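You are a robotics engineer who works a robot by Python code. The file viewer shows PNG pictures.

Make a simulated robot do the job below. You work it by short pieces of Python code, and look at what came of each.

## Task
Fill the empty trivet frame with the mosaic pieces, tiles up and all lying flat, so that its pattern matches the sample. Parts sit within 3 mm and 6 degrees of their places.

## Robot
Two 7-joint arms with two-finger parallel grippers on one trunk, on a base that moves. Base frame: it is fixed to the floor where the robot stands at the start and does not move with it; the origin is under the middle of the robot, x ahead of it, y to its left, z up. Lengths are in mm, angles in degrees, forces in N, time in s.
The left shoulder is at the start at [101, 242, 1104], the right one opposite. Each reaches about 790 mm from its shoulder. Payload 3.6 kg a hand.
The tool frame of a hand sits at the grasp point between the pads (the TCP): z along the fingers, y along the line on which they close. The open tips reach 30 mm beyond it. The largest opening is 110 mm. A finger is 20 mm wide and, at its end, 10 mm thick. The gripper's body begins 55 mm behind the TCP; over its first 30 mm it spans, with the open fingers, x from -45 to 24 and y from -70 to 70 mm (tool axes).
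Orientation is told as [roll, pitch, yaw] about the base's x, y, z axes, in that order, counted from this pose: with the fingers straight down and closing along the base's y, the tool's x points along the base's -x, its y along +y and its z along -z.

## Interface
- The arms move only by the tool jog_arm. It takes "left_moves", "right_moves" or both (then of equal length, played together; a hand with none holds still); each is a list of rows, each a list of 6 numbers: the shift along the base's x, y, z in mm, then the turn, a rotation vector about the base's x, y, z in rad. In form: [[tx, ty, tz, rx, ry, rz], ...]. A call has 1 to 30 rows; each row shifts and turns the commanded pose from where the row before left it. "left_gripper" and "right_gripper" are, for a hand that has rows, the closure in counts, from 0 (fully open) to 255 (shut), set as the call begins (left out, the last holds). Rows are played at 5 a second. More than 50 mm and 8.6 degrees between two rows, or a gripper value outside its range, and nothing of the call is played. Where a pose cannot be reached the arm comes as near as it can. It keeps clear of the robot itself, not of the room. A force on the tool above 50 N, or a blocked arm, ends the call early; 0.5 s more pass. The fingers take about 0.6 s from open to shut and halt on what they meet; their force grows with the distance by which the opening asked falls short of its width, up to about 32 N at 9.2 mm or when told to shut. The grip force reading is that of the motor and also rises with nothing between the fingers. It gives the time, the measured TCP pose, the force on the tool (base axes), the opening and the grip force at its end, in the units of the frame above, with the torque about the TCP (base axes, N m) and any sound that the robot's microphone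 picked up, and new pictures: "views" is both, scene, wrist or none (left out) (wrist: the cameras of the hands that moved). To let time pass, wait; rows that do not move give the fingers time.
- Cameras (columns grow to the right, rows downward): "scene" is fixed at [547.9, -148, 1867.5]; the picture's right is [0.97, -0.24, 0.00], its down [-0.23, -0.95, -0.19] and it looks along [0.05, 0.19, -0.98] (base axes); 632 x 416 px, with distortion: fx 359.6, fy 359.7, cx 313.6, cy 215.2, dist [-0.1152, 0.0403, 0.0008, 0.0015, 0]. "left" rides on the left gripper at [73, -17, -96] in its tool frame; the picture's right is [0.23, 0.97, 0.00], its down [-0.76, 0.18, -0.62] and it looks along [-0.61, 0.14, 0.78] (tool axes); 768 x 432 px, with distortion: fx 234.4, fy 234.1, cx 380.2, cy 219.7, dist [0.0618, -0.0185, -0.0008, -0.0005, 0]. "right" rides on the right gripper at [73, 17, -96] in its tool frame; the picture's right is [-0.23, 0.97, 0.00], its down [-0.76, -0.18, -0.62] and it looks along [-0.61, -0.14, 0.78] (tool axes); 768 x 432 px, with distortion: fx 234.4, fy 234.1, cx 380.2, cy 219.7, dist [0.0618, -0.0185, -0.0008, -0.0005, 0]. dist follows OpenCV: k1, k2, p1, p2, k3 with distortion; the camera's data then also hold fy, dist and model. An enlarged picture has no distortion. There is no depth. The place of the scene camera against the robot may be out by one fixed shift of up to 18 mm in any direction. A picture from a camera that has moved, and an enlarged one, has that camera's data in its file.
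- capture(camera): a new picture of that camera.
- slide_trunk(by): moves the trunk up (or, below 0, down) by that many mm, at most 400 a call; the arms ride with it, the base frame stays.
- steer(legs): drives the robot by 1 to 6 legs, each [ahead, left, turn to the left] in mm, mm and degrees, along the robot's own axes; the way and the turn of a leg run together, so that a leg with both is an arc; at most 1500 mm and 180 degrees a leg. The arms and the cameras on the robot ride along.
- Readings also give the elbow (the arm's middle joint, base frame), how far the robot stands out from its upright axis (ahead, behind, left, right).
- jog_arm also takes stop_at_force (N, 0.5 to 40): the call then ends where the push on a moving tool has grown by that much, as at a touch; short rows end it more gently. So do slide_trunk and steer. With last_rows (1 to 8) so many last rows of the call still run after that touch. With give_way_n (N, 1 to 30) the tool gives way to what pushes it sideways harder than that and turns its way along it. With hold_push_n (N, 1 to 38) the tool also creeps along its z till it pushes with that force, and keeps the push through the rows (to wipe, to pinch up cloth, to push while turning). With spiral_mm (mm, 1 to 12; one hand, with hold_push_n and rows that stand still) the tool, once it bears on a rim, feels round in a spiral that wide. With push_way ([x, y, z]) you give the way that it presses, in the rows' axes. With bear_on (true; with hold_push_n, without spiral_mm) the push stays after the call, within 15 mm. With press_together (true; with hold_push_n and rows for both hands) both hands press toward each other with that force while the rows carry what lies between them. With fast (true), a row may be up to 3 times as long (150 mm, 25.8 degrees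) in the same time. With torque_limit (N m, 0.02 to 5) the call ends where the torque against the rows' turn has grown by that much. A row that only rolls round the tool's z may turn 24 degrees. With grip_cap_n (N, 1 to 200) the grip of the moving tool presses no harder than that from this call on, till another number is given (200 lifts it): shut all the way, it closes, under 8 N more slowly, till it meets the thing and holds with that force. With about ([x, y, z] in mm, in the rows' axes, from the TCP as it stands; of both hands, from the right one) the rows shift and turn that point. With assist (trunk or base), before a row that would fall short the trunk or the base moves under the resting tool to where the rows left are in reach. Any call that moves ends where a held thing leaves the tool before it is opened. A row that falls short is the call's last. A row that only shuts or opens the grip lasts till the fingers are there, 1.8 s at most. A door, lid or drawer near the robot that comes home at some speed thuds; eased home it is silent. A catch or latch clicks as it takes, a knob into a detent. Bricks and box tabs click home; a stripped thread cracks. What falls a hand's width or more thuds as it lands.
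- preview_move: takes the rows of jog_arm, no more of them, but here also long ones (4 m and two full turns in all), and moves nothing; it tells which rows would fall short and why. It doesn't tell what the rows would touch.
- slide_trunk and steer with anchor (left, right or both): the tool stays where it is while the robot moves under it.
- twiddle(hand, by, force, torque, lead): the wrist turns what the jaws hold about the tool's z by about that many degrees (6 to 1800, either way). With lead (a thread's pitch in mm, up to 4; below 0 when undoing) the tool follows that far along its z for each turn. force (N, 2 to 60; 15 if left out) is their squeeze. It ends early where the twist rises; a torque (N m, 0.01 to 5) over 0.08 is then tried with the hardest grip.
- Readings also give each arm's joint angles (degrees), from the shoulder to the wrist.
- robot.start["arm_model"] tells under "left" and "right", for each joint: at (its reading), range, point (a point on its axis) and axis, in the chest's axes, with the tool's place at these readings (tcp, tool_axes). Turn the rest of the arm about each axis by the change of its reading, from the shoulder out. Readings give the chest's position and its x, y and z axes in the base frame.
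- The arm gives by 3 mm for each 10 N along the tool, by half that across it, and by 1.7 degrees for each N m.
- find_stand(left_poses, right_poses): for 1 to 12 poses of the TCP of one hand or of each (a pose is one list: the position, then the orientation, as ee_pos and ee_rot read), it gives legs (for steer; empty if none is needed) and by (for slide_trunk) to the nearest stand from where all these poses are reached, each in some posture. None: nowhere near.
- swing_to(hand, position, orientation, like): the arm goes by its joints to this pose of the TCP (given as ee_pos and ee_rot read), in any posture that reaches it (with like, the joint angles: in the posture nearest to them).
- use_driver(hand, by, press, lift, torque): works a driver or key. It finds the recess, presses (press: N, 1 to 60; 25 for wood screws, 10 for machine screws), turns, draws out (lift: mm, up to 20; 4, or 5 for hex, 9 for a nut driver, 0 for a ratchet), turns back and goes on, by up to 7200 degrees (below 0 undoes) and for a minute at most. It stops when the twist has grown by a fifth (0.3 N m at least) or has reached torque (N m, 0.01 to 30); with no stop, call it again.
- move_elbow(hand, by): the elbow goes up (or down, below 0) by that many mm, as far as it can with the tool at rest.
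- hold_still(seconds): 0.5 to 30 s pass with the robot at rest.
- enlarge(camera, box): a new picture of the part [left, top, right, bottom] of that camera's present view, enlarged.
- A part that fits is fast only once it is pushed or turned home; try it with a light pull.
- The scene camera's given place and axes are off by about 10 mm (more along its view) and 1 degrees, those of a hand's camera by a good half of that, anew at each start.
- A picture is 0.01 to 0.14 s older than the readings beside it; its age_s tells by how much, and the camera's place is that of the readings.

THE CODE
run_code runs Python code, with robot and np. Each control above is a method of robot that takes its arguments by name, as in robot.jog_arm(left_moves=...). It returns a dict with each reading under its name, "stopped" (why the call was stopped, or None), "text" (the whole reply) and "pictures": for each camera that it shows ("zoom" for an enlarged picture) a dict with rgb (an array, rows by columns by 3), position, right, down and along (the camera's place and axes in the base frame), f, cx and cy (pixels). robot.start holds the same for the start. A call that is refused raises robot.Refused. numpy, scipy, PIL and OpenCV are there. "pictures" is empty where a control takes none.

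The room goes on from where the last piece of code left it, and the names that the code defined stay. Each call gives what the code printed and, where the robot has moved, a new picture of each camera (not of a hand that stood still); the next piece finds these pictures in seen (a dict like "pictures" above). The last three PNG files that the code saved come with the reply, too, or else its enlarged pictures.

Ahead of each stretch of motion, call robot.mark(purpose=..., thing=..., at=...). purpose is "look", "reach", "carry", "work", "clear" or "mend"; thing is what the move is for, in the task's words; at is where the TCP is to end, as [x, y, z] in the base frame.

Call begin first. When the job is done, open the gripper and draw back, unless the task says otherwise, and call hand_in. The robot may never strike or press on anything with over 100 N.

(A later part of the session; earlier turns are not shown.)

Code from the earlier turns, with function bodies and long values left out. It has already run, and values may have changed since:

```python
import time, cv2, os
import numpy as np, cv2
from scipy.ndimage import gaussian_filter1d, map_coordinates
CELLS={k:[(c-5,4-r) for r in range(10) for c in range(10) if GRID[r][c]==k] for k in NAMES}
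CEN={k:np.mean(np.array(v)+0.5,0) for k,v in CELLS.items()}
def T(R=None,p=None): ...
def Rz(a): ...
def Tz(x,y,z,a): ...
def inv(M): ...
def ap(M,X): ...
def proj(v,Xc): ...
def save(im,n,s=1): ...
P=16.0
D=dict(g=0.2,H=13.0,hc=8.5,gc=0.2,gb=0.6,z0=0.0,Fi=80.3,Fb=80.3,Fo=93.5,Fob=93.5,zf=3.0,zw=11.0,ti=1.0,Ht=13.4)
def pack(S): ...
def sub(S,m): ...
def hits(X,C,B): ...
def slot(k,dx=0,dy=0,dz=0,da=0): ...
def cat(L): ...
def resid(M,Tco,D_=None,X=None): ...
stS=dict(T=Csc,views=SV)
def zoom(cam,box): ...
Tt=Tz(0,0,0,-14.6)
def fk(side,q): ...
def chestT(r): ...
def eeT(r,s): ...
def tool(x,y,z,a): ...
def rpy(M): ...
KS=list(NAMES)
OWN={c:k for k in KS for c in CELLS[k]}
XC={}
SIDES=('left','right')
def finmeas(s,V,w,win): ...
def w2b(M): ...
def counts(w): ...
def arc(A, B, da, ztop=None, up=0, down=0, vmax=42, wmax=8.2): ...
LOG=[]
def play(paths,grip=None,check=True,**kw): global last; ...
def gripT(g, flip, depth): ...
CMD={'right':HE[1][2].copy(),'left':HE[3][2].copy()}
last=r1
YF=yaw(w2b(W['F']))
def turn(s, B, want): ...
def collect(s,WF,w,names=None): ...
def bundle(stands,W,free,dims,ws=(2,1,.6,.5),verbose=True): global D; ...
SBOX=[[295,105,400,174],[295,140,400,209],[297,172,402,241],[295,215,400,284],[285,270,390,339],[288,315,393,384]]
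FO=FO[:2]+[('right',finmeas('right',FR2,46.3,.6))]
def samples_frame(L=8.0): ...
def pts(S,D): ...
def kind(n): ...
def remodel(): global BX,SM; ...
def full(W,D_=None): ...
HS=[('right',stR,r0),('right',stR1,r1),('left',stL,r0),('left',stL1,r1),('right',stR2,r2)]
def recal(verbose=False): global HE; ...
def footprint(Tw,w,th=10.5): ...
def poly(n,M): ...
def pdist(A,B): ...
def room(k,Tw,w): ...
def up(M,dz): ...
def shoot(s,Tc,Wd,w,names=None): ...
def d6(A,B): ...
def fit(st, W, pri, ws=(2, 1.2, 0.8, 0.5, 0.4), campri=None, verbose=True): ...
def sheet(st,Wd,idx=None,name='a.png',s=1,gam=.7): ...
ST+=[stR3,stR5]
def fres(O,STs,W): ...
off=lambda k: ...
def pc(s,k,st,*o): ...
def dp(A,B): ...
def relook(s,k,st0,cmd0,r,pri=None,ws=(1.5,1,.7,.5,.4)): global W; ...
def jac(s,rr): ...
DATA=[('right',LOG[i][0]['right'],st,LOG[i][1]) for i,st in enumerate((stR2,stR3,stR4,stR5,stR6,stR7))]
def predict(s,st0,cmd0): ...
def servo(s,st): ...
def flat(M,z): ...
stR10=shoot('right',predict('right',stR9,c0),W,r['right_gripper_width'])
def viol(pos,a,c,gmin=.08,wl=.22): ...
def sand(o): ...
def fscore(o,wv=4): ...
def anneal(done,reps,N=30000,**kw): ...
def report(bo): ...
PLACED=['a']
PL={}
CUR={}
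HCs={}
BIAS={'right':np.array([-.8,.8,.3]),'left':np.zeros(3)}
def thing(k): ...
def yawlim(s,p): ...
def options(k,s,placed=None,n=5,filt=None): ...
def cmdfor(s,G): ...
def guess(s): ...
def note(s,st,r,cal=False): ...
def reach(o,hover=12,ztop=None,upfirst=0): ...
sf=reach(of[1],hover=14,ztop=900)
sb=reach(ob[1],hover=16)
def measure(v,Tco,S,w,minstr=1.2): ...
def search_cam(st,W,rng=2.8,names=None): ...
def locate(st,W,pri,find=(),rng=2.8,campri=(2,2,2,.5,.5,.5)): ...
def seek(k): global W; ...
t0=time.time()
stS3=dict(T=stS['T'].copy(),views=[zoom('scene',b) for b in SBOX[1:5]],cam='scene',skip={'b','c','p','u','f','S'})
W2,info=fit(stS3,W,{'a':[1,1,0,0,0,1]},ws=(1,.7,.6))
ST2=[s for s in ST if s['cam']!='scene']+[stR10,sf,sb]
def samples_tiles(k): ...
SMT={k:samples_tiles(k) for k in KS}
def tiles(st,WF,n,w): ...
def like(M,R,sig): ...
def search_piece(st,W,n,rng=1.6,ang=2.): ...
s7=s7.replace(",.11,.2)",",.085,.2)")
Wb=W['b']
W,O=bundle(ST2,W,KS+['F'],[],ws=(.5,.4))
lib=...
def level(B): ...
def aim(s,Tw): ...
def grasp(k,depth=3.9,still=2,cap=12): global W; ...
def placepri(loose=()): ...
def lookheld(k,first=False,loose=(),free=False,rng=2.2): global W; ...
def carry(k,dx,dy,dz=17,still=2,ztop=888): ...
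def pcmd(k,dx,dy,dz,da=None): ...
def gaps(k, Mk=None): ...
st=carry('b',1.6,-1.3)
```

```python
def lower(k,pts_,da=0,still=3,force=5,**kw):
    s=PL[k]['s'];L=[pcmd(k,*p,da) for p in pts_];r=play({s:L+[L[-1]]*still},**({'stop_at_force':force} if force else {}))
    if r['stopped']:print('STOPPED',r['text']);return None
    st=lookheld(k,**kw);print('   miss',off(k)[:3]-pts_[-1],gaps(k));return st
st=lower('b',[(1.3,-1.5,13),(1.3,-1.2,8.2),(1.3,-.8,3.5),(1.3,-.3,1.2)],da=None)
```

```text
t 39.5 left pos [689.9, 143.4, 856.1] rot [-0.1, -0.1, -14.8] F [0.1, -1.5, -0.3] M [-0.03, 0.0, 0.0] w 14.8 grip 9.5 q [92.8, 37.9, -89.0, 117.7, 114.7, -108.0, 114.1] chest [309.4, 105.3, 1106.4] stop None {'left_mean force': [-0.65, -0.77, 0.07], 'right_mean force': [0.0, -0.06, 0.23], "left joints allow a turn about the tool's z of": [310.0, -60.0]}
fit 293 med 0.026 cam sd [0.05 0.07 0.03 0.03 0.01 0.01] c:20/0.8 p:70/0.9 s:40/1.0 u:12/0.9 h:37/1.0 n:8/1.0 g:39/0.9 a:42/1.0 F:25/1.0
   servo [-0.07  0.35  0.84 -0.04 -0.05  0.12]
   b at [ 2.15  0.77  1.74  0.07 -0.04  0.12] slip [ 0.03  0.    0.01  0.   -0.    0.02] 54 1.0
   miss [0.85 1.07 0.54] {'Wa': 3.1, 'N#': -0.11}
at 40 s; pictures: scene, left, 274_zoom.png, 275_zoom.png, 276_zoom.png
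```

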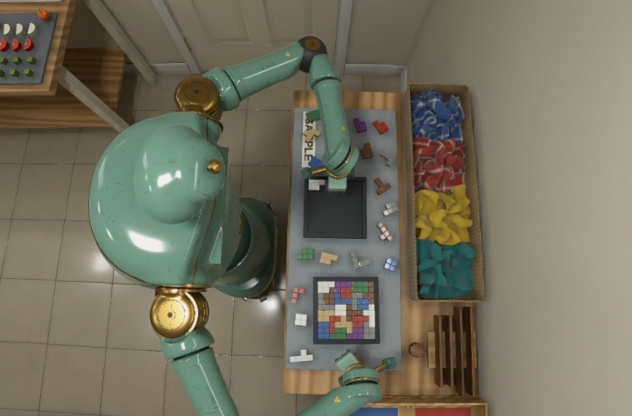

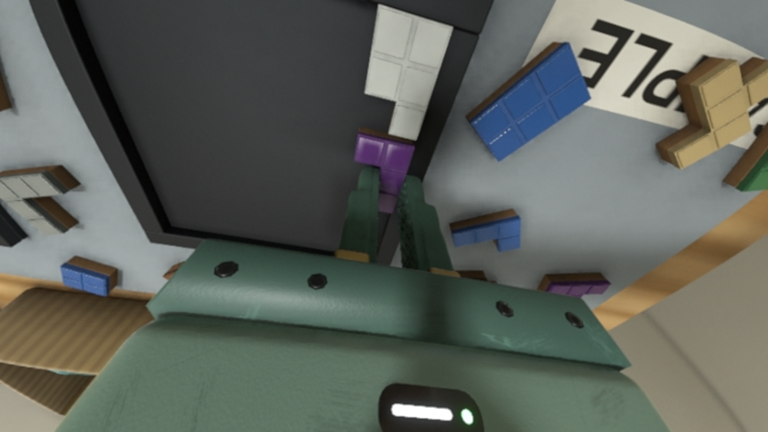

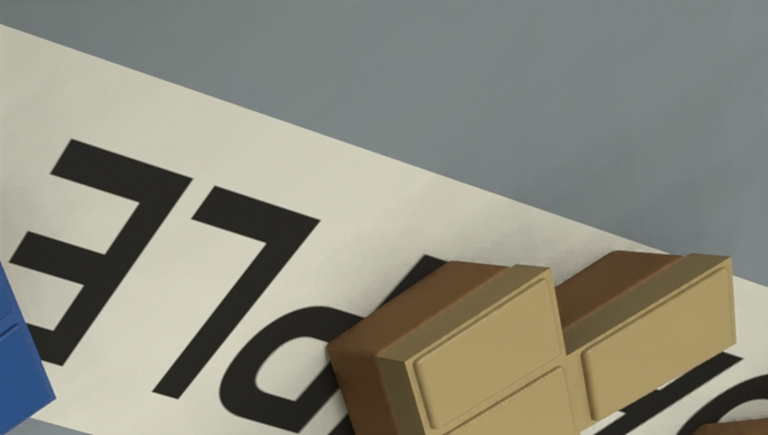

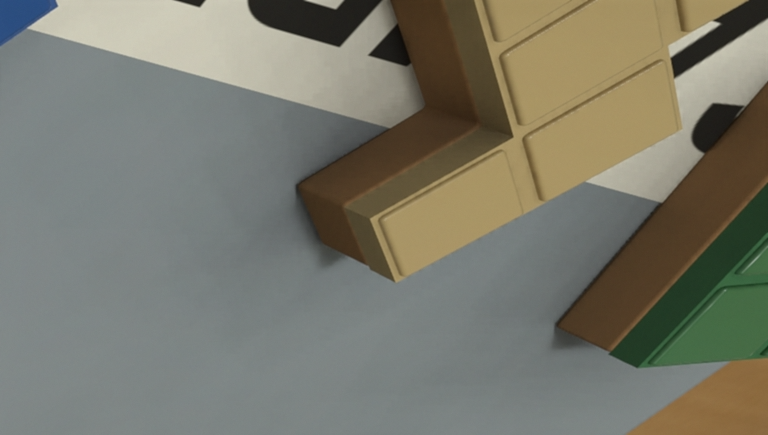

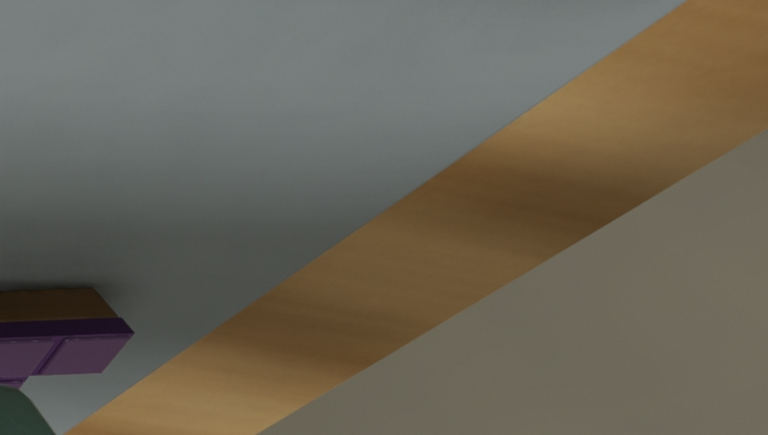

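```python
for s in SIDES:
    E=[d for d in DATA if d[0]==s];pe_=None
    for d in E:
        rr=d[3];V=w2b(d[2]['T']@inv(XC[s]));e=dp(V,d[1]);J=jac(s,rr)
        print(s,rr['t'],'err',e,'joint',np.linalg.pinv(J)@(e-np.r_[(-1,.9,0) if s=='right' else (0,.4,.3),0,0,0.1]),'ee-vis',dp(eeT(rr,s),V)[:3],'fk-vis',dp(chestT(rr)@fk(s,rr[s+'_joint angles'])[0],V)[:3])
        if pe_ is not None:print('      cmd dq',np.linalg.pinv(J)@dp(d[1],pe_[1]) if np.abs(dp(d[1],pe_[1])).max()<50 else 'big','read dq',np.array(rr[s+'_joint angles'])-pe_[3][s+'_joint angles'])
        pe_=d
print(jac('left',last),np.linalg.svd(jac('left',last))[2][-1],np.linalg.pinv(jac('left',last))[:,:3].T)
for c,rr in LOG:print(rr['t'],rr['chest position'],np.array(rr['chest axes']).ravel()[[1,2,5]].tolist(),rr['robot x, y, heading'],rr['left_ee_pos'],rr['right_ee_pos'])
```

```text
left 29.6 err [ 0.12  1.03  0.13  0.03 -0.12  0.03] joint [-0.13  0.1   0.09  0.06 -0.19  0.11 -0.2 ] ee-vis [-0.45 -0.36 -0.86] fk-vis [-0.76 -0.82  0.26]
left 30.6 err [ 0.51  1.5   0.61  0.03 -0.07  0.13] joint [-0.04  0.14  0.09 -0.05 -0.03  0.04 -0.17] ee-vis [-0.95 -0.62  0.78] fk-vis [-0.45 -0.55  0.41]
      cmd dq [-3.31 -0.87  0.38 -0.77 -4.35  2.66 -2.2 ] read dq [-4.8 -1.2  2.4 -0.7 -4.   1.3 -1.6]
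left 32.1 err [0.01 1.42 0.88 0.08 0.05 0.13] joint [ 0.09  0.14 -0.01 -0.01  0.2  -0.12  0.01] ee-vis [-0.95 -0.64  0.6 ] fk-vis [-0.66 -0.51 -0.29]
      cmd dq [0. 0. 0. 0. 0. 0. 0.] read dq [ 0.1  0.  -0.2  0.   0.2 -0.1  0.2]
left 37.9 err [-1.16 -0.52  0.33  0.02 -0.02  0.11] joint [ 0.06 -0.19 -0.08  0.12 -0.01  0.    0.32] ee-vis [0.03 0.47 0.62] fk-vis [-0.62  0.02 -0.2 ]
      cmd dq big read dq [ 34.5 -25.4 -37.9   0.8   2.   12.4 175.4]
left 39.5 err [-0.07  0.35  0.84 -0.04 -0.05  0.12] joint [ 0.06  0.02  0.02  0.08  0.01 -0.    0.08] ee-vis [0.14 0.5  1.03] fk-vis [-0.53 -0.31  0.22]
      cmd dq [-2.44  0.33 -0.2  -0.56 -2.99  1.07 -1.34] read dq [-2.2  0.5 -0.3 -0.6 -2.9  1.2 -1.6]
right 7.5 err [-0.95  0.74 -0.36  0.02  0.09  0.29] joint [-0.03 -0.08 -0.05 -0.16  0.06  0.04 -0.3 ] ee-vis [-0.93  0.43 -0.25] fk-vis [-0.5  -0.11  0.83]
right 9.1 err [-0.94  0.78  0.05 -0.01  0.07 -0.09] joint [ 0.01 -0.05 -0.01 -0.08  0.01  0.09  0.11] ee-vis [-0.82  0.6   0.96] fk-vis [-0.39  0.14  0.73]
      cmd dq [-2.59  4.33 -0.53 11.65 -3.05 -3.93  7.26] read dq [-2.4  5.1  0.  13.  -3.  -3.9  8. ]
right 10.6 err [-1.36  0.75  0.13  0.11  0.24 -0.07] joint [ 0.03 -0.06 -0.04 -0.19  0.15  0.25 -0.11] ee-vis [-0.5   0.43  1.08] fk-vis [-0.17  0.48  0.62]
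      cmd dq [-0.07 -0.01  0.   -0.02 -0.   -0.07  0.03] read dq [ 0.  -0.1 -0.1 -0.1  0.1  0.1 -0.1]
right 14.7 err [-1.47  1.99 -0.45 -0.16 -0.22  0.16] joint [ 0.04 -0.25 -0.16 -0.02 -0.19  0.01  0.18] ee-vis [ 0.21 -1.07 -0.91] fk-vis [-0.19  0.31  0.26]
      cmd dq big read dq [-12.3 -65.3  16.6   0.2 -20.3  20.2 150.3]
right 16.0 err [-1.67  0.43  0.3   0.06 -0.06  0.11] joint [-0.    0.16  0.03  0.34 -0.06  0.    0.16] ee-vis [ 0.2   0.79 -0.28] fk-vis [-0.57  0.91  0.04]
      cmd dq [-1.72 -0.01 -0.67 -0.46 -0.8  -1.23  0.72] read dq [-1.7  0.3 -0.6  0.  -0.6 -1.4  0.8]
right 16.6 err [-0.66 -0.18  0.42  0.27  0.14  0.05] joint [-0.09  0.33  0.2   0.18  0.12 -0.1  -0.08] ee-vis [-0.44 -0.86  1.73] fk-vis [-0.38  0.84  0.5 ]
      cmd dq [-0.02 -0.42 -0.25 -0.38 -0.19 -0.05  0.05] read dq [-0.1 -0.2  0.  -0.5  0.  -0.1 -0.1]
right 18.9 err [-0.4  -0.52  0.98 -0.34 -0.18  0.06] joint [ 0.31  0.05 -0.12  0.09 -0.02  0.24 -0.02] ee-vis [-0.18  0.29  0.21] fk-vis [-0.11  0.8   0.84]
      cmd dq [-0.1  -0.15 -0.05  0.08 -0.09  0.    0.23] read dq [ 0.4 -0.5 -0.4 -0.1 -0.2  0.3  0.3]
right 21.1 err [-0.73  0.39 -0.13 -0.13 -0.12  0.08] joint [ 0.07  0.02 -0.09  0.04 -0.08  0.03  0.03] ee-vis [-0.8  -0.39  0.42] fk-vis [-0.23  0.9   0.96]
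      cmd dq [ 2.62 -0.02  1.59  0.51  1.45  2.05 -0.69] read dq [ 2.5  0.   1.5  0.7  1.6  1.7 -0.5]
right 24.8 err [-1.47  0.77 -0.43  0.01 -0.15  0.08] joint [-0.09  0.17  0.04  0.17 -0.01 -0.24  0.13] ee-vis [ 0.02 -0.72  0.6 ] fk-vis [-0.05 -0.94  0.73]
      cmd dq big read dq [  8.5  78.4  -9.6  13.6  12.8 -14.1 -96.6]
[[ 4.17  3.49  2.19 -5.08 -3.31 -1.81 -0.  ]
 [-1.09  5.91 -3.16 -0.7   0.26 -2.23 -0.  ]
 [ 5.92 -0.34  5.13  0.84 -0.    0.    0.  ]
 [-0.25  0.17 -0.91 -0.17  0.08 -0.67 -0.  ]
 [-0.97 -0.05 -0.4   0.03  1.    0.55  0.  ]
 [-0.    0.98  0.14 -0.99  0.02  0.5   1.  ]] [ 0.51  0.01 -0.58 -0.   -0.07  0.59 -0.22] [[-0.01 -0.    0.05 -0.2   0.02 -0.01 -0.19]
 [-0.02  0.19  0.02  0.13 -0.01  0.   -0.07]
 [ 0.15  0.01  0.02  0.04  0.19 -0.07  0.06]]
7.5 [308.9, 106.6, 1107.7] [-0.2455, -0.2273, 0.0] [227.4, 128.8, -14.5] [637.4, 299.3, 1053.3] [700.6, -392.4, 874.5]
9.1 [308.8, 106.6, 1107.7] [-0.2455, -0.2272, 0.0] [227.4, 128.8, -14.5] [637.3, 299.3, 1053.4] [667.8, -364.8, 849.0]
10.6 [308.9, 106.6, 1107.7] [-0.2455, -0.2273, 0.0] [227.4, 128.8, -14.5] [637.4, 299.3, 1053.3] [667.7, -365.0, 848.7]
14.7 [309.0, 106.9, 1107.2] [-0.2455, -0.2278, -0.0002] [227.3, 128.8, -14.5] [637.4, 299.6, 1053.4] [640.5, 145.5, 864.9]
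16.0 [309.1, 106.8, 1107.2] [-0.2455, -0.2279, -0.0002] [227.4, 128.8, -14.5] [637.5, 299.6, 1053.3] [639.3, 147.2, 853.5]
16.6 [309.2, 106.9, 1107.2] [-0.2455, -0.2279, -0.0003] [227.4, 128.8, -14.5] [637.5, 299.6, 1053.2] [639.8, 146.6, 854.3]
18.9 [309.1, 106.5, 1107.2] [-0.2455, -0.228, 0.0001] [227.4, 128.8, -14.5] [637.5, 299.2, 1053.3] [639.1, 148.5, 852.8]
21.1 [309.2, 106.8, 1107.2] [-0.2455, -0.228, -0.0002] [227.4, 128.8, -14.5] [637.5, 299.6, 1053.2] [638.6, 148.1, 874.2]
24.8 [309.2, 105.4, 1106.7] [-0.2455, -0.2282, 0.0001] [227.3, 128.8, -14.5] [637.3, 299.2, 1053.4] [606.9, -375.8, 865.4]
29.6 [309.2, 105.6, 1106.7] [-0.2455, -0.2281, 0.0] [227.4, 128.8, -14.5] [744.9, 322.5, 866.8] [606.5, -375.3, 865.3]
30.6 [309.3, 105.5, 1106.5] [-0.2454, -0.2284, 0.0] [227.4, 128.8, -14.5] [744.4, 321.5, 848.8] [606.6, -375.4, 865.3]
32.1 [309.4, 105.5, 1106.5] [-0.2454, -0.2285, 0.0] [227.4, 128.8, -14.5] [743.9, 321.4, 848.9] [606.6, -375.3, 865.2]
37.9 [309.5, 105.3, 1106.4] [-0.2454, -0.2287, 0.0002] [227.3, 128.8, -14.5] [687.3, 140.0, 871.2] [606.7, -375.4, 865.1]
39.5 [309.4, 105.3, 1106.4] [-0.2454, -0.2286, 0.0002] [227.3, 128.8, -14.5] [689.9, 143.4, 856.1] [606.5, -375.5, 865.2]
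at 40 s; pictures: none, as the robot has not moved
```

```python
def release(k,rise=20,relax=(0,0,0),loose=(),extra=6.5):
    global W
    o=PL[k];s=o['s'];c0=CMD[s];c1=T(c0[:3,:3],c0[:3,3]+Rz(YF)@np.array(relax,float))
    robot.mark(purpose='clear',thing=thing(k),at=up(c1,rise)[:3,3].round(1).tolist())
    r=play({s:[c1,c1,up(c1,rise*.2),up(c1,rise*.7),up(c1,rise)]},{s:counts(o['g']['w']+extra)})
    W[k]=flat(W[k],800+D['zf']);st=shoot(s,predict(s,*CUR[s]),W,r[s+'_gripper_width'])
    if k not in PLACED:PLACED.append(k)
    lo=[k]+list(loose);W,info=locate(st,W,placepri(lo),lo);note(s,st,r,True)
    s2=dict(st,skip=set(full(W))-{k});W2,i2=fit(s2,W,{k:[1,1,1,1,1,1]},ws=(.6,.4),campri=[1e-3]*6,verbose=False)
    print('  laid',k,off(k),'flatness',d6(W[k],W2[k]),gaps(k))
    for n in loose:print('     ',n,off(n))
    return st
st=lower('b',[(2.0,.77,.6),(2.0,.77,-.3)],da=None,still=1)
if st:
    st=release('b');sheet(st,W,[0,1],'a.png')
    oh=options('h','left',['a','b','f'])
```

```text
t 40.3 left pos [689.4, 143.5, 854.0] rot [0.0, 0.0, -14.8] F [0.7, 0.2, 1.4] M [0.01, 0.0, 0.03] w 14.8 grip 9.8 q [92.5, 37.8, -89.1, 117.5, 114.4, -107.9, 114.0] chest [309.2, 105.5, 1106.5] stop None {"left joints allow a turn about the tool's z of": [310.0, -60.0]}
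fit 280 med 0.026 cam sd [0.05 0.07 0.03 0.03 0.01 0.01] c:18/0.7 p:70/0.9 s:39/1.0 u:10/1.0 h:36/1.0 n:4/1.0 g:34/1.0 a:43/1.0 F:26/1.0
   servo [ 0.02  0.19  0.85  0.04 -0.06  0.13]
   b at [ 2.11  0.7  -0.29  0.15 -0.02  0.13] slip [ 0.04  0.02  0.01  0.   -0.    0.  ] 49 1.0
   miss [ 0.11 -0.07  0.01] {'Wa': 3.05, 'N#': -0.04}
t 42.1 left pos [690.3, 143.3, 872.0] rot [0.0, 0.0, -14.8] F [-1.0, -0.2, 0.0] M [-0.01, 0.01, -0.04] w 22.2 grip 0.1 q [95.7, 38.0, -88.9, 118.2, 118.1, -109.0, 115.0] chest [309.4, 105.4, 1106.4] stop None {"left joints allow a turn about the tool's z of": [310.0, -90.0]}
fit 447 med 0.02 cam sd [0.05 0.07 0.03 0.02 0.01 0.01] c:46/0.8 p:68/0.9 s:43/1.0 b:66/1.0 u:33/1.0 h:43/1.0 n:34/0.9 g:50/0.8 a:28/1.0 F:36/1.0
   servo [-0.21  0.39  0.66  0.03 -0.    0.14]
  laid b [ 2.02  0.6  -0.    0.    0.   -0.04] flatness [ 0.04  0.04 -0.07  0.15 -0.03  0.03] {'Wa': 2.99, 'N#': 0.11}
h left limits [-273.   71.] [-296.   48.]
  0 cost 0.91 ax 0 c [ 4. -6.] w 48 ov 16 drop False sym 0 pick -148 place -90 room (21.8, 'F')
  1 cost 2.51 ax 1 c [ 9. -4.] w 16 ov 20 drop True sym 0 pick -58 place 0 room (32.8, 'e')
  2 cost 2.96 ax 1 c [ 9. -4.] w 16 ov 20 drop True sym 0 pick -238 place -180 room (32.8, 'e')
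  3 cost 4.16 ax 1 c [-14.   4.] w 32 ov 16 drop True sym 0 pick -58 place 0 room (24.4, 'e')
  4 cost 4.61 ax 1 c [-14.   4.] w 32 ov 16 drop True sym 0 pick -238 place -180 room (24.4, 'e')
at 42 s; pictures: scene, left, a.png
```

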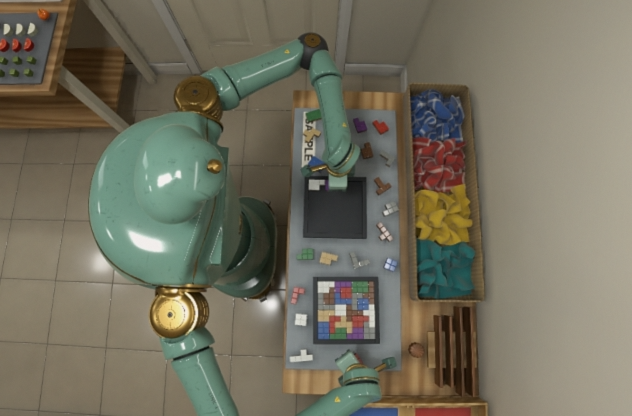

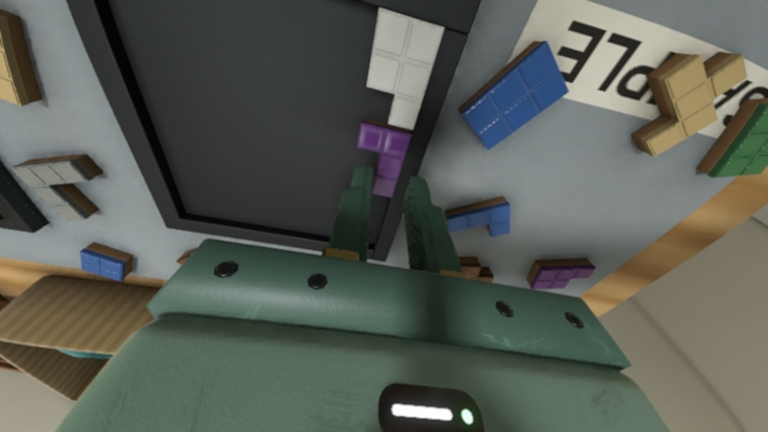

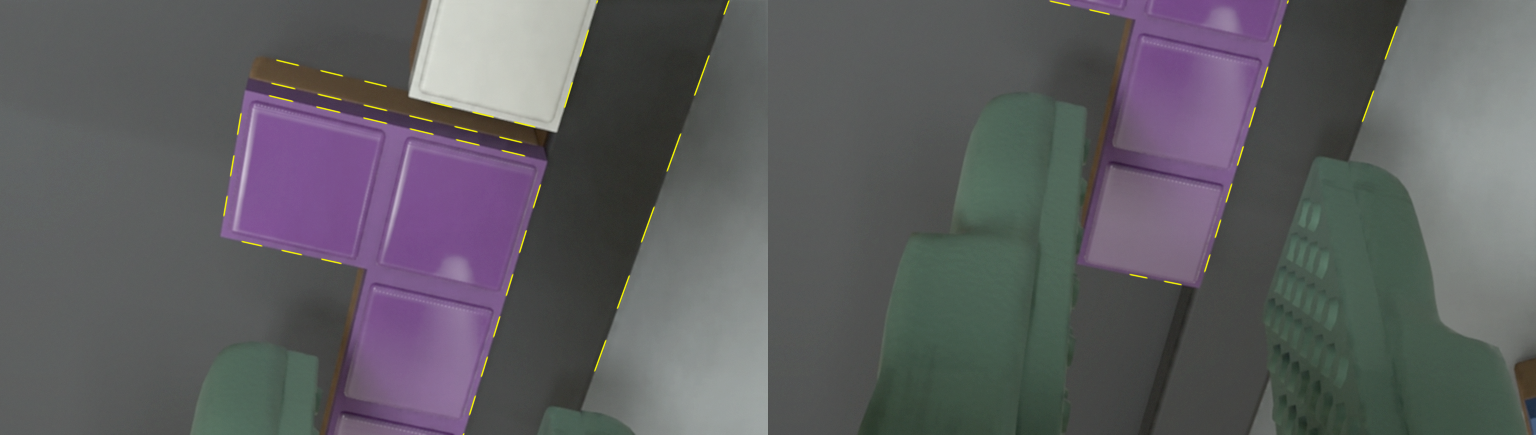

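```python
def park(s,u,v,z,want,w,k):
    p=ap(Tt,[u,v,z]);B=tool(*p,YF+want)
    robot.mark(purpose='clear',thing=thing(k),at=p.round(1).tolist())
    play({s:arc(CMD[s],B,turn(s,B,want))},{s:counts(w)})
BIAS['left']=np.array([-.1,.4,.6])
park('left',640,515,900,-148,56,'b')
st=seek('f');st=grasp('f',still=1)
st=carry('f',4.0,-1.2,still=0);print(gaps('f'));sheet(st,W,[0,1],'b.png')
```

```text
t 46.5 left pos [748.7, 338.3, 900.7] rot [-0.1, -0.1, -162.9] F [0.4, -0.3, -0.8] M [0.01, -0.01, 0.0] w 56.3 grip 0.0 q [71.2, 67.1, -54.1, 117.8, 126.6, -125.9, -57.7] chest [309.3, 105.6, 1106.6] stop None {"left joints allow a turn about the tool's z of": [140.0, -240.0]}
fit 588 med 0.021 cam sd [0.04 0.08 0.08 0.02 0.02 0.02] o:58/0.7 k:41/0.9 f:58/1.0
   servo [-1.78  1.27 -0.62 -0.03 -0.18  0.09]
   piece seen True [ -0.61  -0.97 -13.08  -0.1    0.15  -0.08]
t 47.4 right pos [608.6, -374.7, 848.8] rot [0.1, 0.0, -156.4] F [0.6, -1.1, -0.4] M [0.03, -0.01, -0.02] w 39.2 grip 0.0 q [101.4, 68.8, -99.5, 102.0, -121.6, 94.7, -33.1] chest [309.4, 105.5, 1106.6] stop None {"right joints allow a turn about the tool's z of": [210.0, -140.0]}
fit 546 med 0.018 cam sd [0.04 0.07 0.07 0.02 0.02 0.02] o:59/0.7 k:32/0.8 f:78/1.0
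   servo [-0.58  1.47 -0.56 -0.03 -0.14  0.2 ]
   grasp error [ 1.18  0.3  -0.06 -0.09  0.12 -0.12]
t 48.7 right pos [608.5, -374.8, 848.8] rot [0.0, -0.1, -156.4] F [0.5, 0.0, 0.4] M [-0.01, 0.04, -0.02] w 31.0 grip 9.3 q [101.3, 68.7, -99.4, 101.8, -121.5, 94.8, -33.2] chest [309.3, 105.6, 1106.6] stop None {'left_mean force': [0.31, -0.2, 0.07], 'right_mean force': [-0.2, -0.01, 0.01], "right joints allow a turn about the tool's z of": [210.0, -140.0]}
fit 529 med 0.019 cam sd [0.04 0.07 0.07 0.02 0.02 0.02] o:57/0.8 k:32/0.7 f:66/1.0
   servo [-0.62  1.36 -0.66  0.01 -0.03  0.19]
   held [ 1.02 -0.08  3.94 -0.    0.03  0.11] [0.07 0.05 0.   0.   0.   0.16]
t 52.6 right pos [684.3, 105.6, 870.9] rot [0.2, 0.2, -104.9] F [0.1, -0.6, -0.3] M [-0.01, -0.02, -0.02] w 31.0 grip 9.2 q [102.8, -4.0, -97.5, 85.0, -120.2, 98.9, -31.0] chest [308.3, 104.1, 1107.2] stop None {"right joints allow a turn about the tool's z of": [220.0, -140.0]}
fit 271 med 0.023 cam sd [0.11 0.11 0.06 0.04 0.03 0.02] s:29/1.0 b:65/0.9 l:56/1.0 r:32/0.8 a:46/1.0 F:43/1.0
   servo [-1.78  0.63 -0.13  0.18 -0.25  0.03]
   f at [ 3.54 -1.49 16.91  0.21 -0.2   0.03] slip [ 0.03  0.01 -0.01  0.01 -0.    0.03] 65 1.0
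{'Wb': 2.04, 'Nb': 2.54}
at 53 s; pictures: scene, right, left, b.png
```

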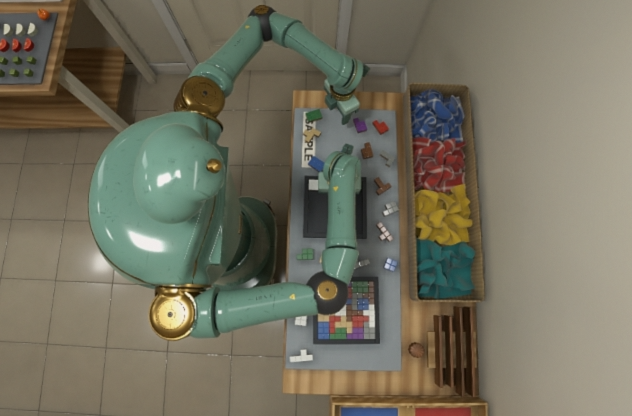

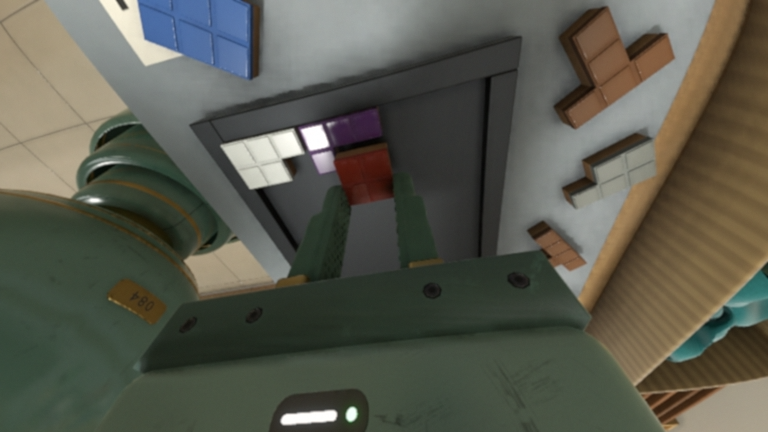

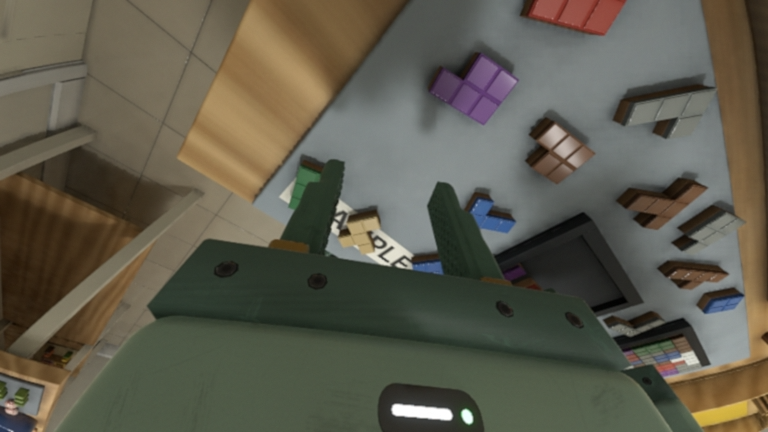

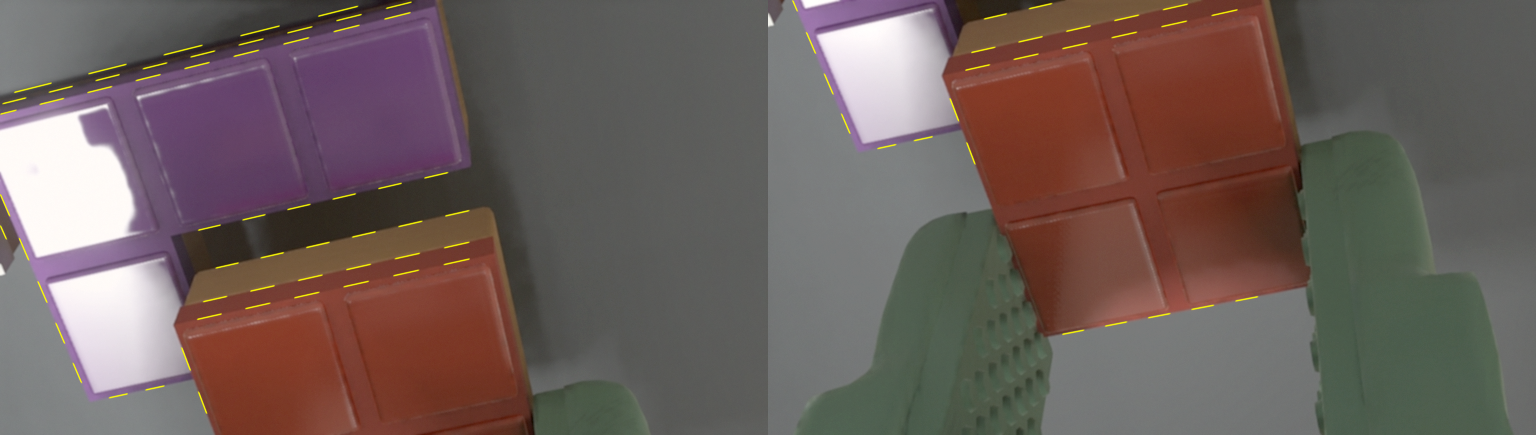

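```python
st=lower('f',[(3.5,-1.4,13.5),(3.4,-1.3,9),(2.9,-.4,4.5),(2.2,.7,1.5),(2.2,.8,-.3)],da=None,still=1,force=6,loose=['b'])
```

```text
t 54.0 right pos [685.5, 108.3, 852.7] rot [0.2, 0.2, -104.9] F [0.2, 0.4, -1.0] M [0.01, -0.04, -0.01] w 31.0 grip 9.0 q [101.0, -4.6, -98.7, 84.0, -121.1, 97.3, -30.4] chest [308.4, 104.0, 1107.2] stop None {"right joints allow a turn about the tool's z of": [220.0, -140.0]}
fit 291 med 0.027 cam sd [0.09 0.09 0.05 0.04 0.02 0.02] s:32/1.0 b:67/1.0 l:67/1.0 r:32/1.0 a:48/1.0 F:45/1.0
   servo [-1.07  0.43  0.33  0.16 -0.23  0.01]
   f at [ 2.92  0.77  0.19  0.18 -0.18  0.01] slip [-0.07  0.03 -0.    0.   -0.   -0.03] 38 1.0
      b [ 1.95  0.57 -0.    0.    0.    0.02]
   miss [ 0.72 -0.03  0.49] {'Wb': 1.47, 'Nb': 0.3}
at 54 s; pictures: scene, right, 369_zoom.png, 370_zoom.png, 371_zoom.png
```

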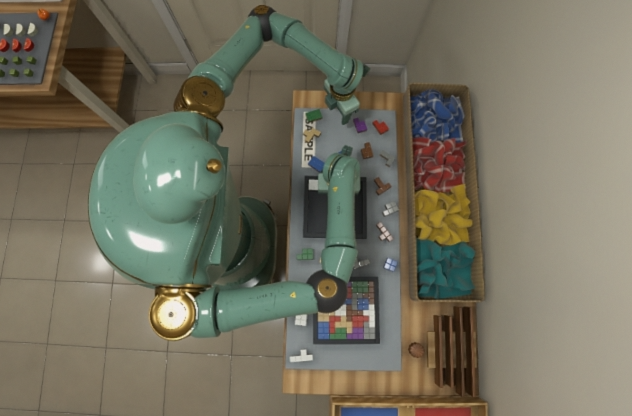

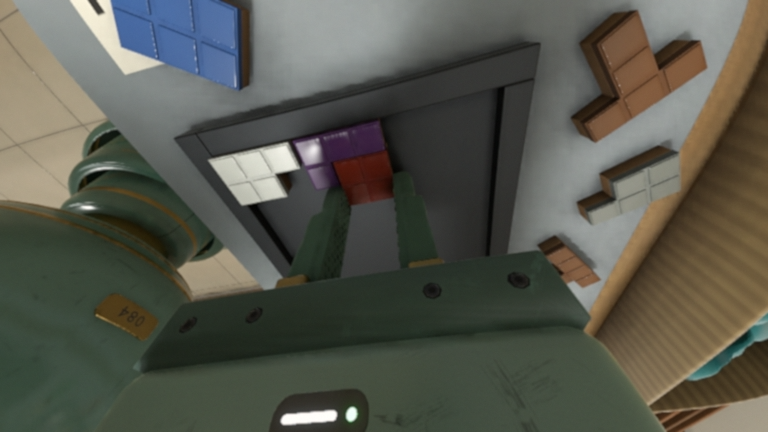

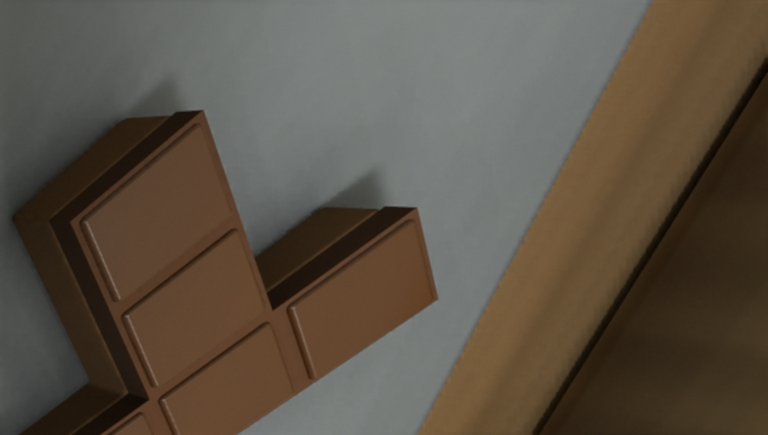

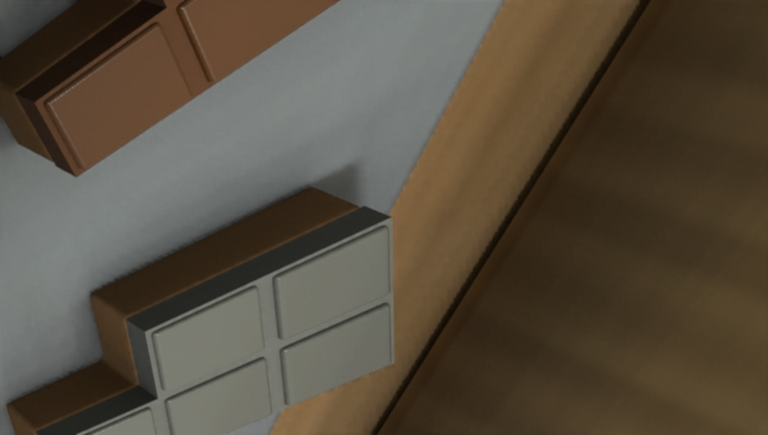

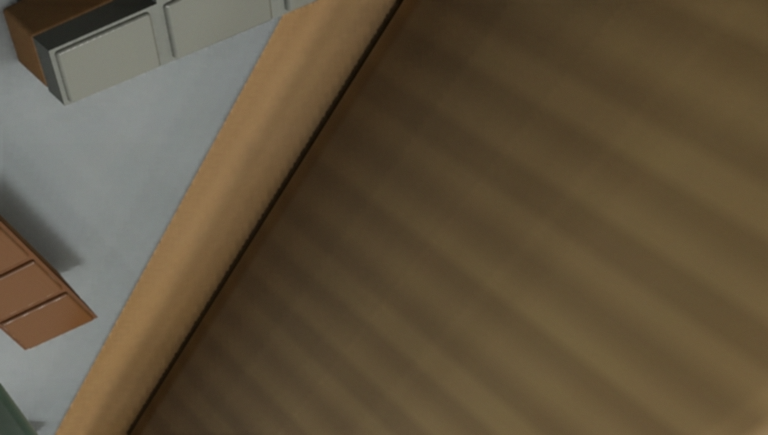

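```python
st=release('f',loose=['b'])
od=options('d','right',list('abfhegci'))
og=options('g','left',list('abfhe'))
oe=options('e','left',list('abfh'))
def plan(name='c.png'):
    im=np.full((900,900,3),60,np.uint8);Fi=inv(W['F']);f=lambda Q:np.round((np.array(Q)*[5,-5]+450)*16).astype(np.int32)
    cv2.fillPoly(im,[f(np.array([[-1,-1],[1,-1],[1,1],[-1,1]])*80.48)],(10,10,10),cv2.LINE_AA,4)
    for k in PLACED:
        cv2.fillPoly(im,[f(poly(k,Fi@W[k]))],(200,190,160),cv2.LINE_AA,4);p=(np.array(CELLS[k][0])+[.1,.5])*P*[5,-5]+450;e=off(k)
        cv2.putText(im,f"{k} {e[0]:.1f},{e[1]:.1f}",(int(p[0]),int(p[1])),0,.4,(0,0,120),1,cv2.LINE_AA)
    save(im,name)
sheet(st,W,[0,1],'b.png')
```

```text
t 55.7 right pos [684.0, 108.2, 873.1] rot [0.1, 0.2, -104.9] F [0.7, 0.4, 0.2] M [-0.02, -0.02, 0.0] w 39.3 grip 0.1 q [103.2, -4.4, -97.5, 84.6, -119.7, 98.9, -31.0] chest [308.4, 104.1, 1107.2] stop None {"right joints allow a turn about the tool's z of": [220.0, -140.0]}
fit 332 med 0.022 cam sd [0.12 0.12 0.06 0.04 0.03 0.02] s:35/0.9 b:79/0.9 l:56/1.0 r:33/0.9 f:38/1.0 a:47/1.0 F:44/1.0
   servo [-1.34  0.56 -0.39  0.17 -0.14  0.  ]
  laid f [ 2.77  0.75 -0.    0.    0.    0.09] flatness [ 0.06  0.05  0.06  0.1  -0.23  0.06] {'Wb': 1.28, 'Nb': 0.27}
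      b [ 1.97  0.57 -0.    0.    0.   -0.07]
d right limits [-323.   21.] [-308.   36.]
  0 cost 0.90 ax 1 c [1.2 1.6] w 64 ov 16 drop False sym 0 pick -142 place -180 room (16.7, 'F')
  1 cost 0.95 ax 0 c [  3.2 -27.4] w 16 ov 13 drop False sym 0 pick -52 place -90 room (31.8, 'j')
  2 cost 1.21 ax 0 c [  3.2 -27.4] w 16 ov 13 drop False sym 0 pick -232 place -270 room (31.8, 'j')
  3 cost 2.21 ax 0 c [-4.8 -2.4] w 32 ov 14 drop True sym 0 pick -52 place -90 room (20.2, 'F')
  4 cost 2.47 ax 0 c [-4.8 -2.4] w 32 ov 14 drop True sym 0 pick -232 place -270 room (20.2, 'F')
g left limits [-283.   61.] [-307.   37.]
  0 cost 0.84 ax 0 c [  6.4 -13.6] w 48 ov 14 drop False sym 0 pick -71 place -90 room (12.1, 'S')
  1 cost 0.91 ax 0 c [  6.4 -13.6] w 48 ov 14 drop False sym 0 pick -251 place -270 room (12.1, 'S')
  2 cost 3.09 ax 1 c [11.4 -9.6] w 16 ov 20 drop True sym 0 pick -161 place -180 room (13.9, 'S')
  3 cost 3.25 ax 0 c [-9.6 11.4] w 16 ov 20 drop True sym 0 pick -71 place -90 room (23.0, 'n')
  4 cost 3.31 ax 1 c [-5.6  6.4] w 48 ov 14 drop True sym 0 pick -161 place -180 room (8.9, 'S')
e left limits [-260.   84.] [-302.   42.]
  0 cost 1.23 ax 0 c [-1.6  0.2] w 32 ov 20 drop True sym 0 pick -75 place -90 room (10.2, 'i')
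  1 cost 2.25 ax 1 c [1.4 3.2] w 48 ov 13 drop True sym 0 pick -165 place -180 room (24.8, 'i')
  2 cost 2.62 ax 1 c [1.4 3.2] w 48 ov 13 drop True sym 0 pick 14 place 0 room (24.8, 'i')
  3 cost 4.15 ax 1 c [-14.6  -4.8] w 32 ov 13 drop True sym 0 pick -165 place -180 room (31.6, 'h')
  4 cost 4.51 ax 1 c [-14.6  -4.8] w 32 ov 13 drop True sym 0 pick 14 place 0 room (31.6, 'h')
at 56 s; pictures: scene, right, b.png
```

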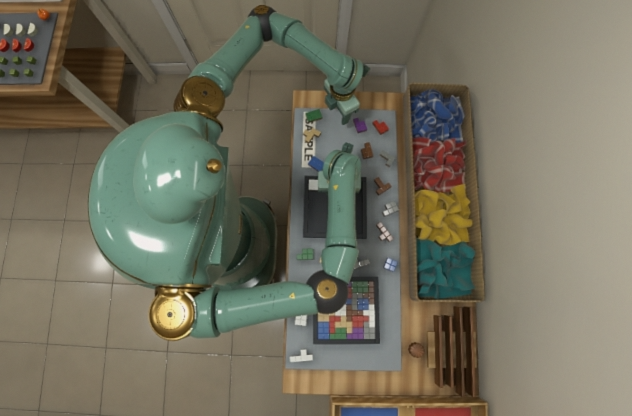

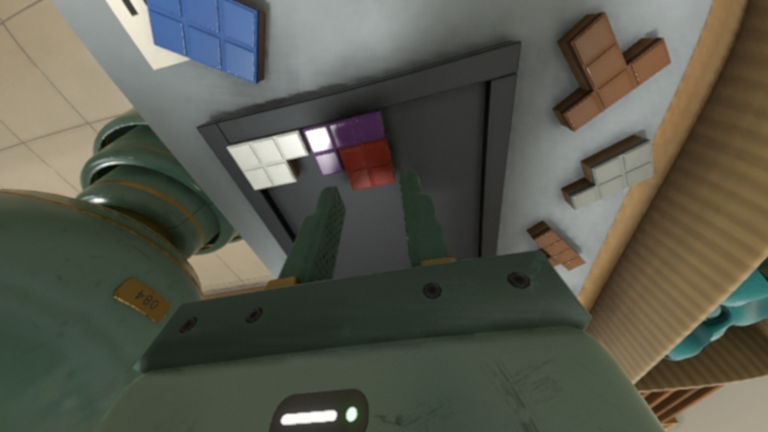

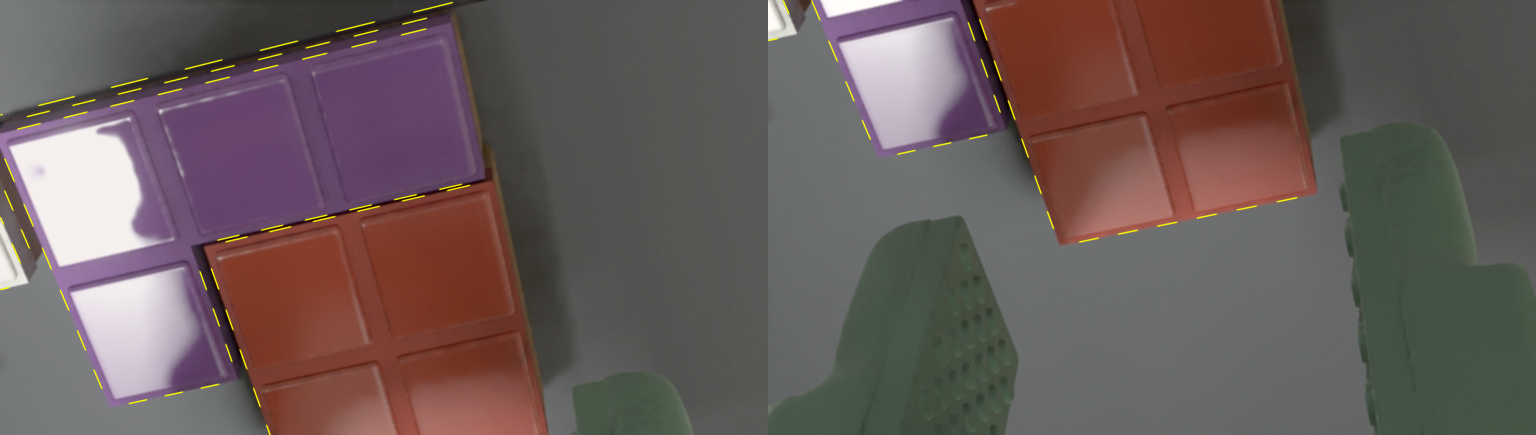

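```python
BIAS['right']=np.array([-1.2,.7,-.2])
park('right',690,-140,910,-142,72,'f')
reach(oh[0],ztop=870);st=grasp('h',still=1)
st=carry('h',1.3,-1.2,still=0);print(gaps('h'));sheet(st,W,[0,1],'b.png')
```

```text
t 58.6 right pos [631.5, -308.0, 911.1] rot [-0.2, -0.1, -157.0] F [0.3, -0.7, -0.3] M [0.03, -0.04, 0.0] w 72.1 grip 0.1 q [109.3, 61.6, -98.4, 106.7, -120.8, 104.5, -25.7] chest [308.3, 104.0, 1107.6] stop None {"right joints allow a turn about the tool's z of": [220.0, -150.0]}
t 61.0 left pos [734.1, 216.0, 863.6] rot [-0.2, 0.0, -162.7] F [0.1, 0.2, -0.9] M [0.0, 0.0, -0.03] w 56.3 grip 0.1 q [73.4, 46.9, -63.1, 115.8, 119.6, -128.1, -39.9] chest [308.1, 103.8, 1107.7] stop None {"left joints allow a turn about the tool's z of": [150.0, -220.0]}
fit 426 med 0.047 cam sd [0.07 0.11 0.04 0.03 0.02 0.01] c:43/0.7 p:35/0.5 s:44/0.8 h:114/1.0 e:31/0.6 i:6/0.8 l:48/1.0 r:30/0.4 d:35/0.1 j:28/0.6 F:12/0.8
   servo [-1.08  2.16 -0.17 -0.02  0.26  0.33]
   piece seen True [ -0.5   -1.95 -11.23   0.06  -0.25  -0.44]
t 62.0 left pos [735.0, 213.5, 850.1] rot [-0.2, -0.2, -163.4] F [-0.2, -0.1, 0.4] M [0.01, -0.01, -0.03] w 56.3 grip 0.1 q [71.3, 46.1, -62.8, 114.8, 116.8, -127.1, -42.1] chest [308.1, 103.8, 1107.7] stop None {"left joints allow a turn about the tool's z of": [150.0, -220.0]}
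fit 417 med 0.029 cam sd [0.06 0.08 0.03 0.03 0.01 0.01] c:60/0.9 p:38/0.8 s:8/1.0 h:119/1.0 e:27/1.0 l:58/0.9 r:24/0.7 d:60/0.9 j:7/0.6 F:16/0.9
   servo [-1.01  1.27  1.39  0.09  0.15  0.06]
   grasp error [-0.1   0.85 -1.56  0.13 -0.12  0.38]
t 63.1 left pos [734.3, 213.2, 848.7] rot [-0.1, -0.1, -163.4] F [-0.1, -0.9, -0.6] M [0.01, 0.02, 0.02] w 46.7 grip 8.7 q [70.9, 46.1, -62.7, 115.0, 116.2, -126.8, -42.2] chest [308.0, 103.9, 1107.7] stop None {"left joints allow a turn about the tool's z of": [150.0, -220.0]}
fit 319 med 0.04 cam sd [0.08 0.09 0.03 0.04 0.02 0.01] c:60/0.9 p:36/0.8 s:6/0.7 h:88/1.0 e:22/0.6 l:46/0.8 r:15/0.6 d:25/0.8 j:4/0.0 F:17/0.6
   servo [-1.33  1.17  1.35  0.02  0.04  0.17]
   held [ 0.16 -0.1   3.94  0.03 -0.03 -0.28] [0.06 0.03 0.   0.   0.   0.1 ]
t 66.6 left pos [670.5, 93.6, 869.8] rot [-0.2, -0.2, -104.4] F [0.3, -0.1, -0.2] M [0.02, 0.01, 0.0] w 46.8 grip 9.2 q [89.9, 28.4, -83.5, 114.9, 118.5, -116.5, 34.4] chest [309.2, 106.3, 1106.6] stop None {"left joints allow a turn about the tool's z of": [230.0, -180.0]}
fit 287 med 0.022 cam sd [0.1  0.11 0.06 0.04 0.02 0.02] b:46/0.8 i:10/0.6 l:72/1.0 r:33/0.9 f:42/1.0 a:42/1.0 F:42/0.9
   servo [-1.32  0.81 -0.41 -0.1   0.17  0.06]
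   h at [-0.06 -1.19 15.99 -0.1   0.11  0.06] slip [ 0.02 -0.01  0.02 -0.    0.    0.01] 88 0.97
{'Ef': 3.34, 'Nb': 2.27, 'Nf': 2.4}
at 67 s; pictures: scene, right, left, b.png
```

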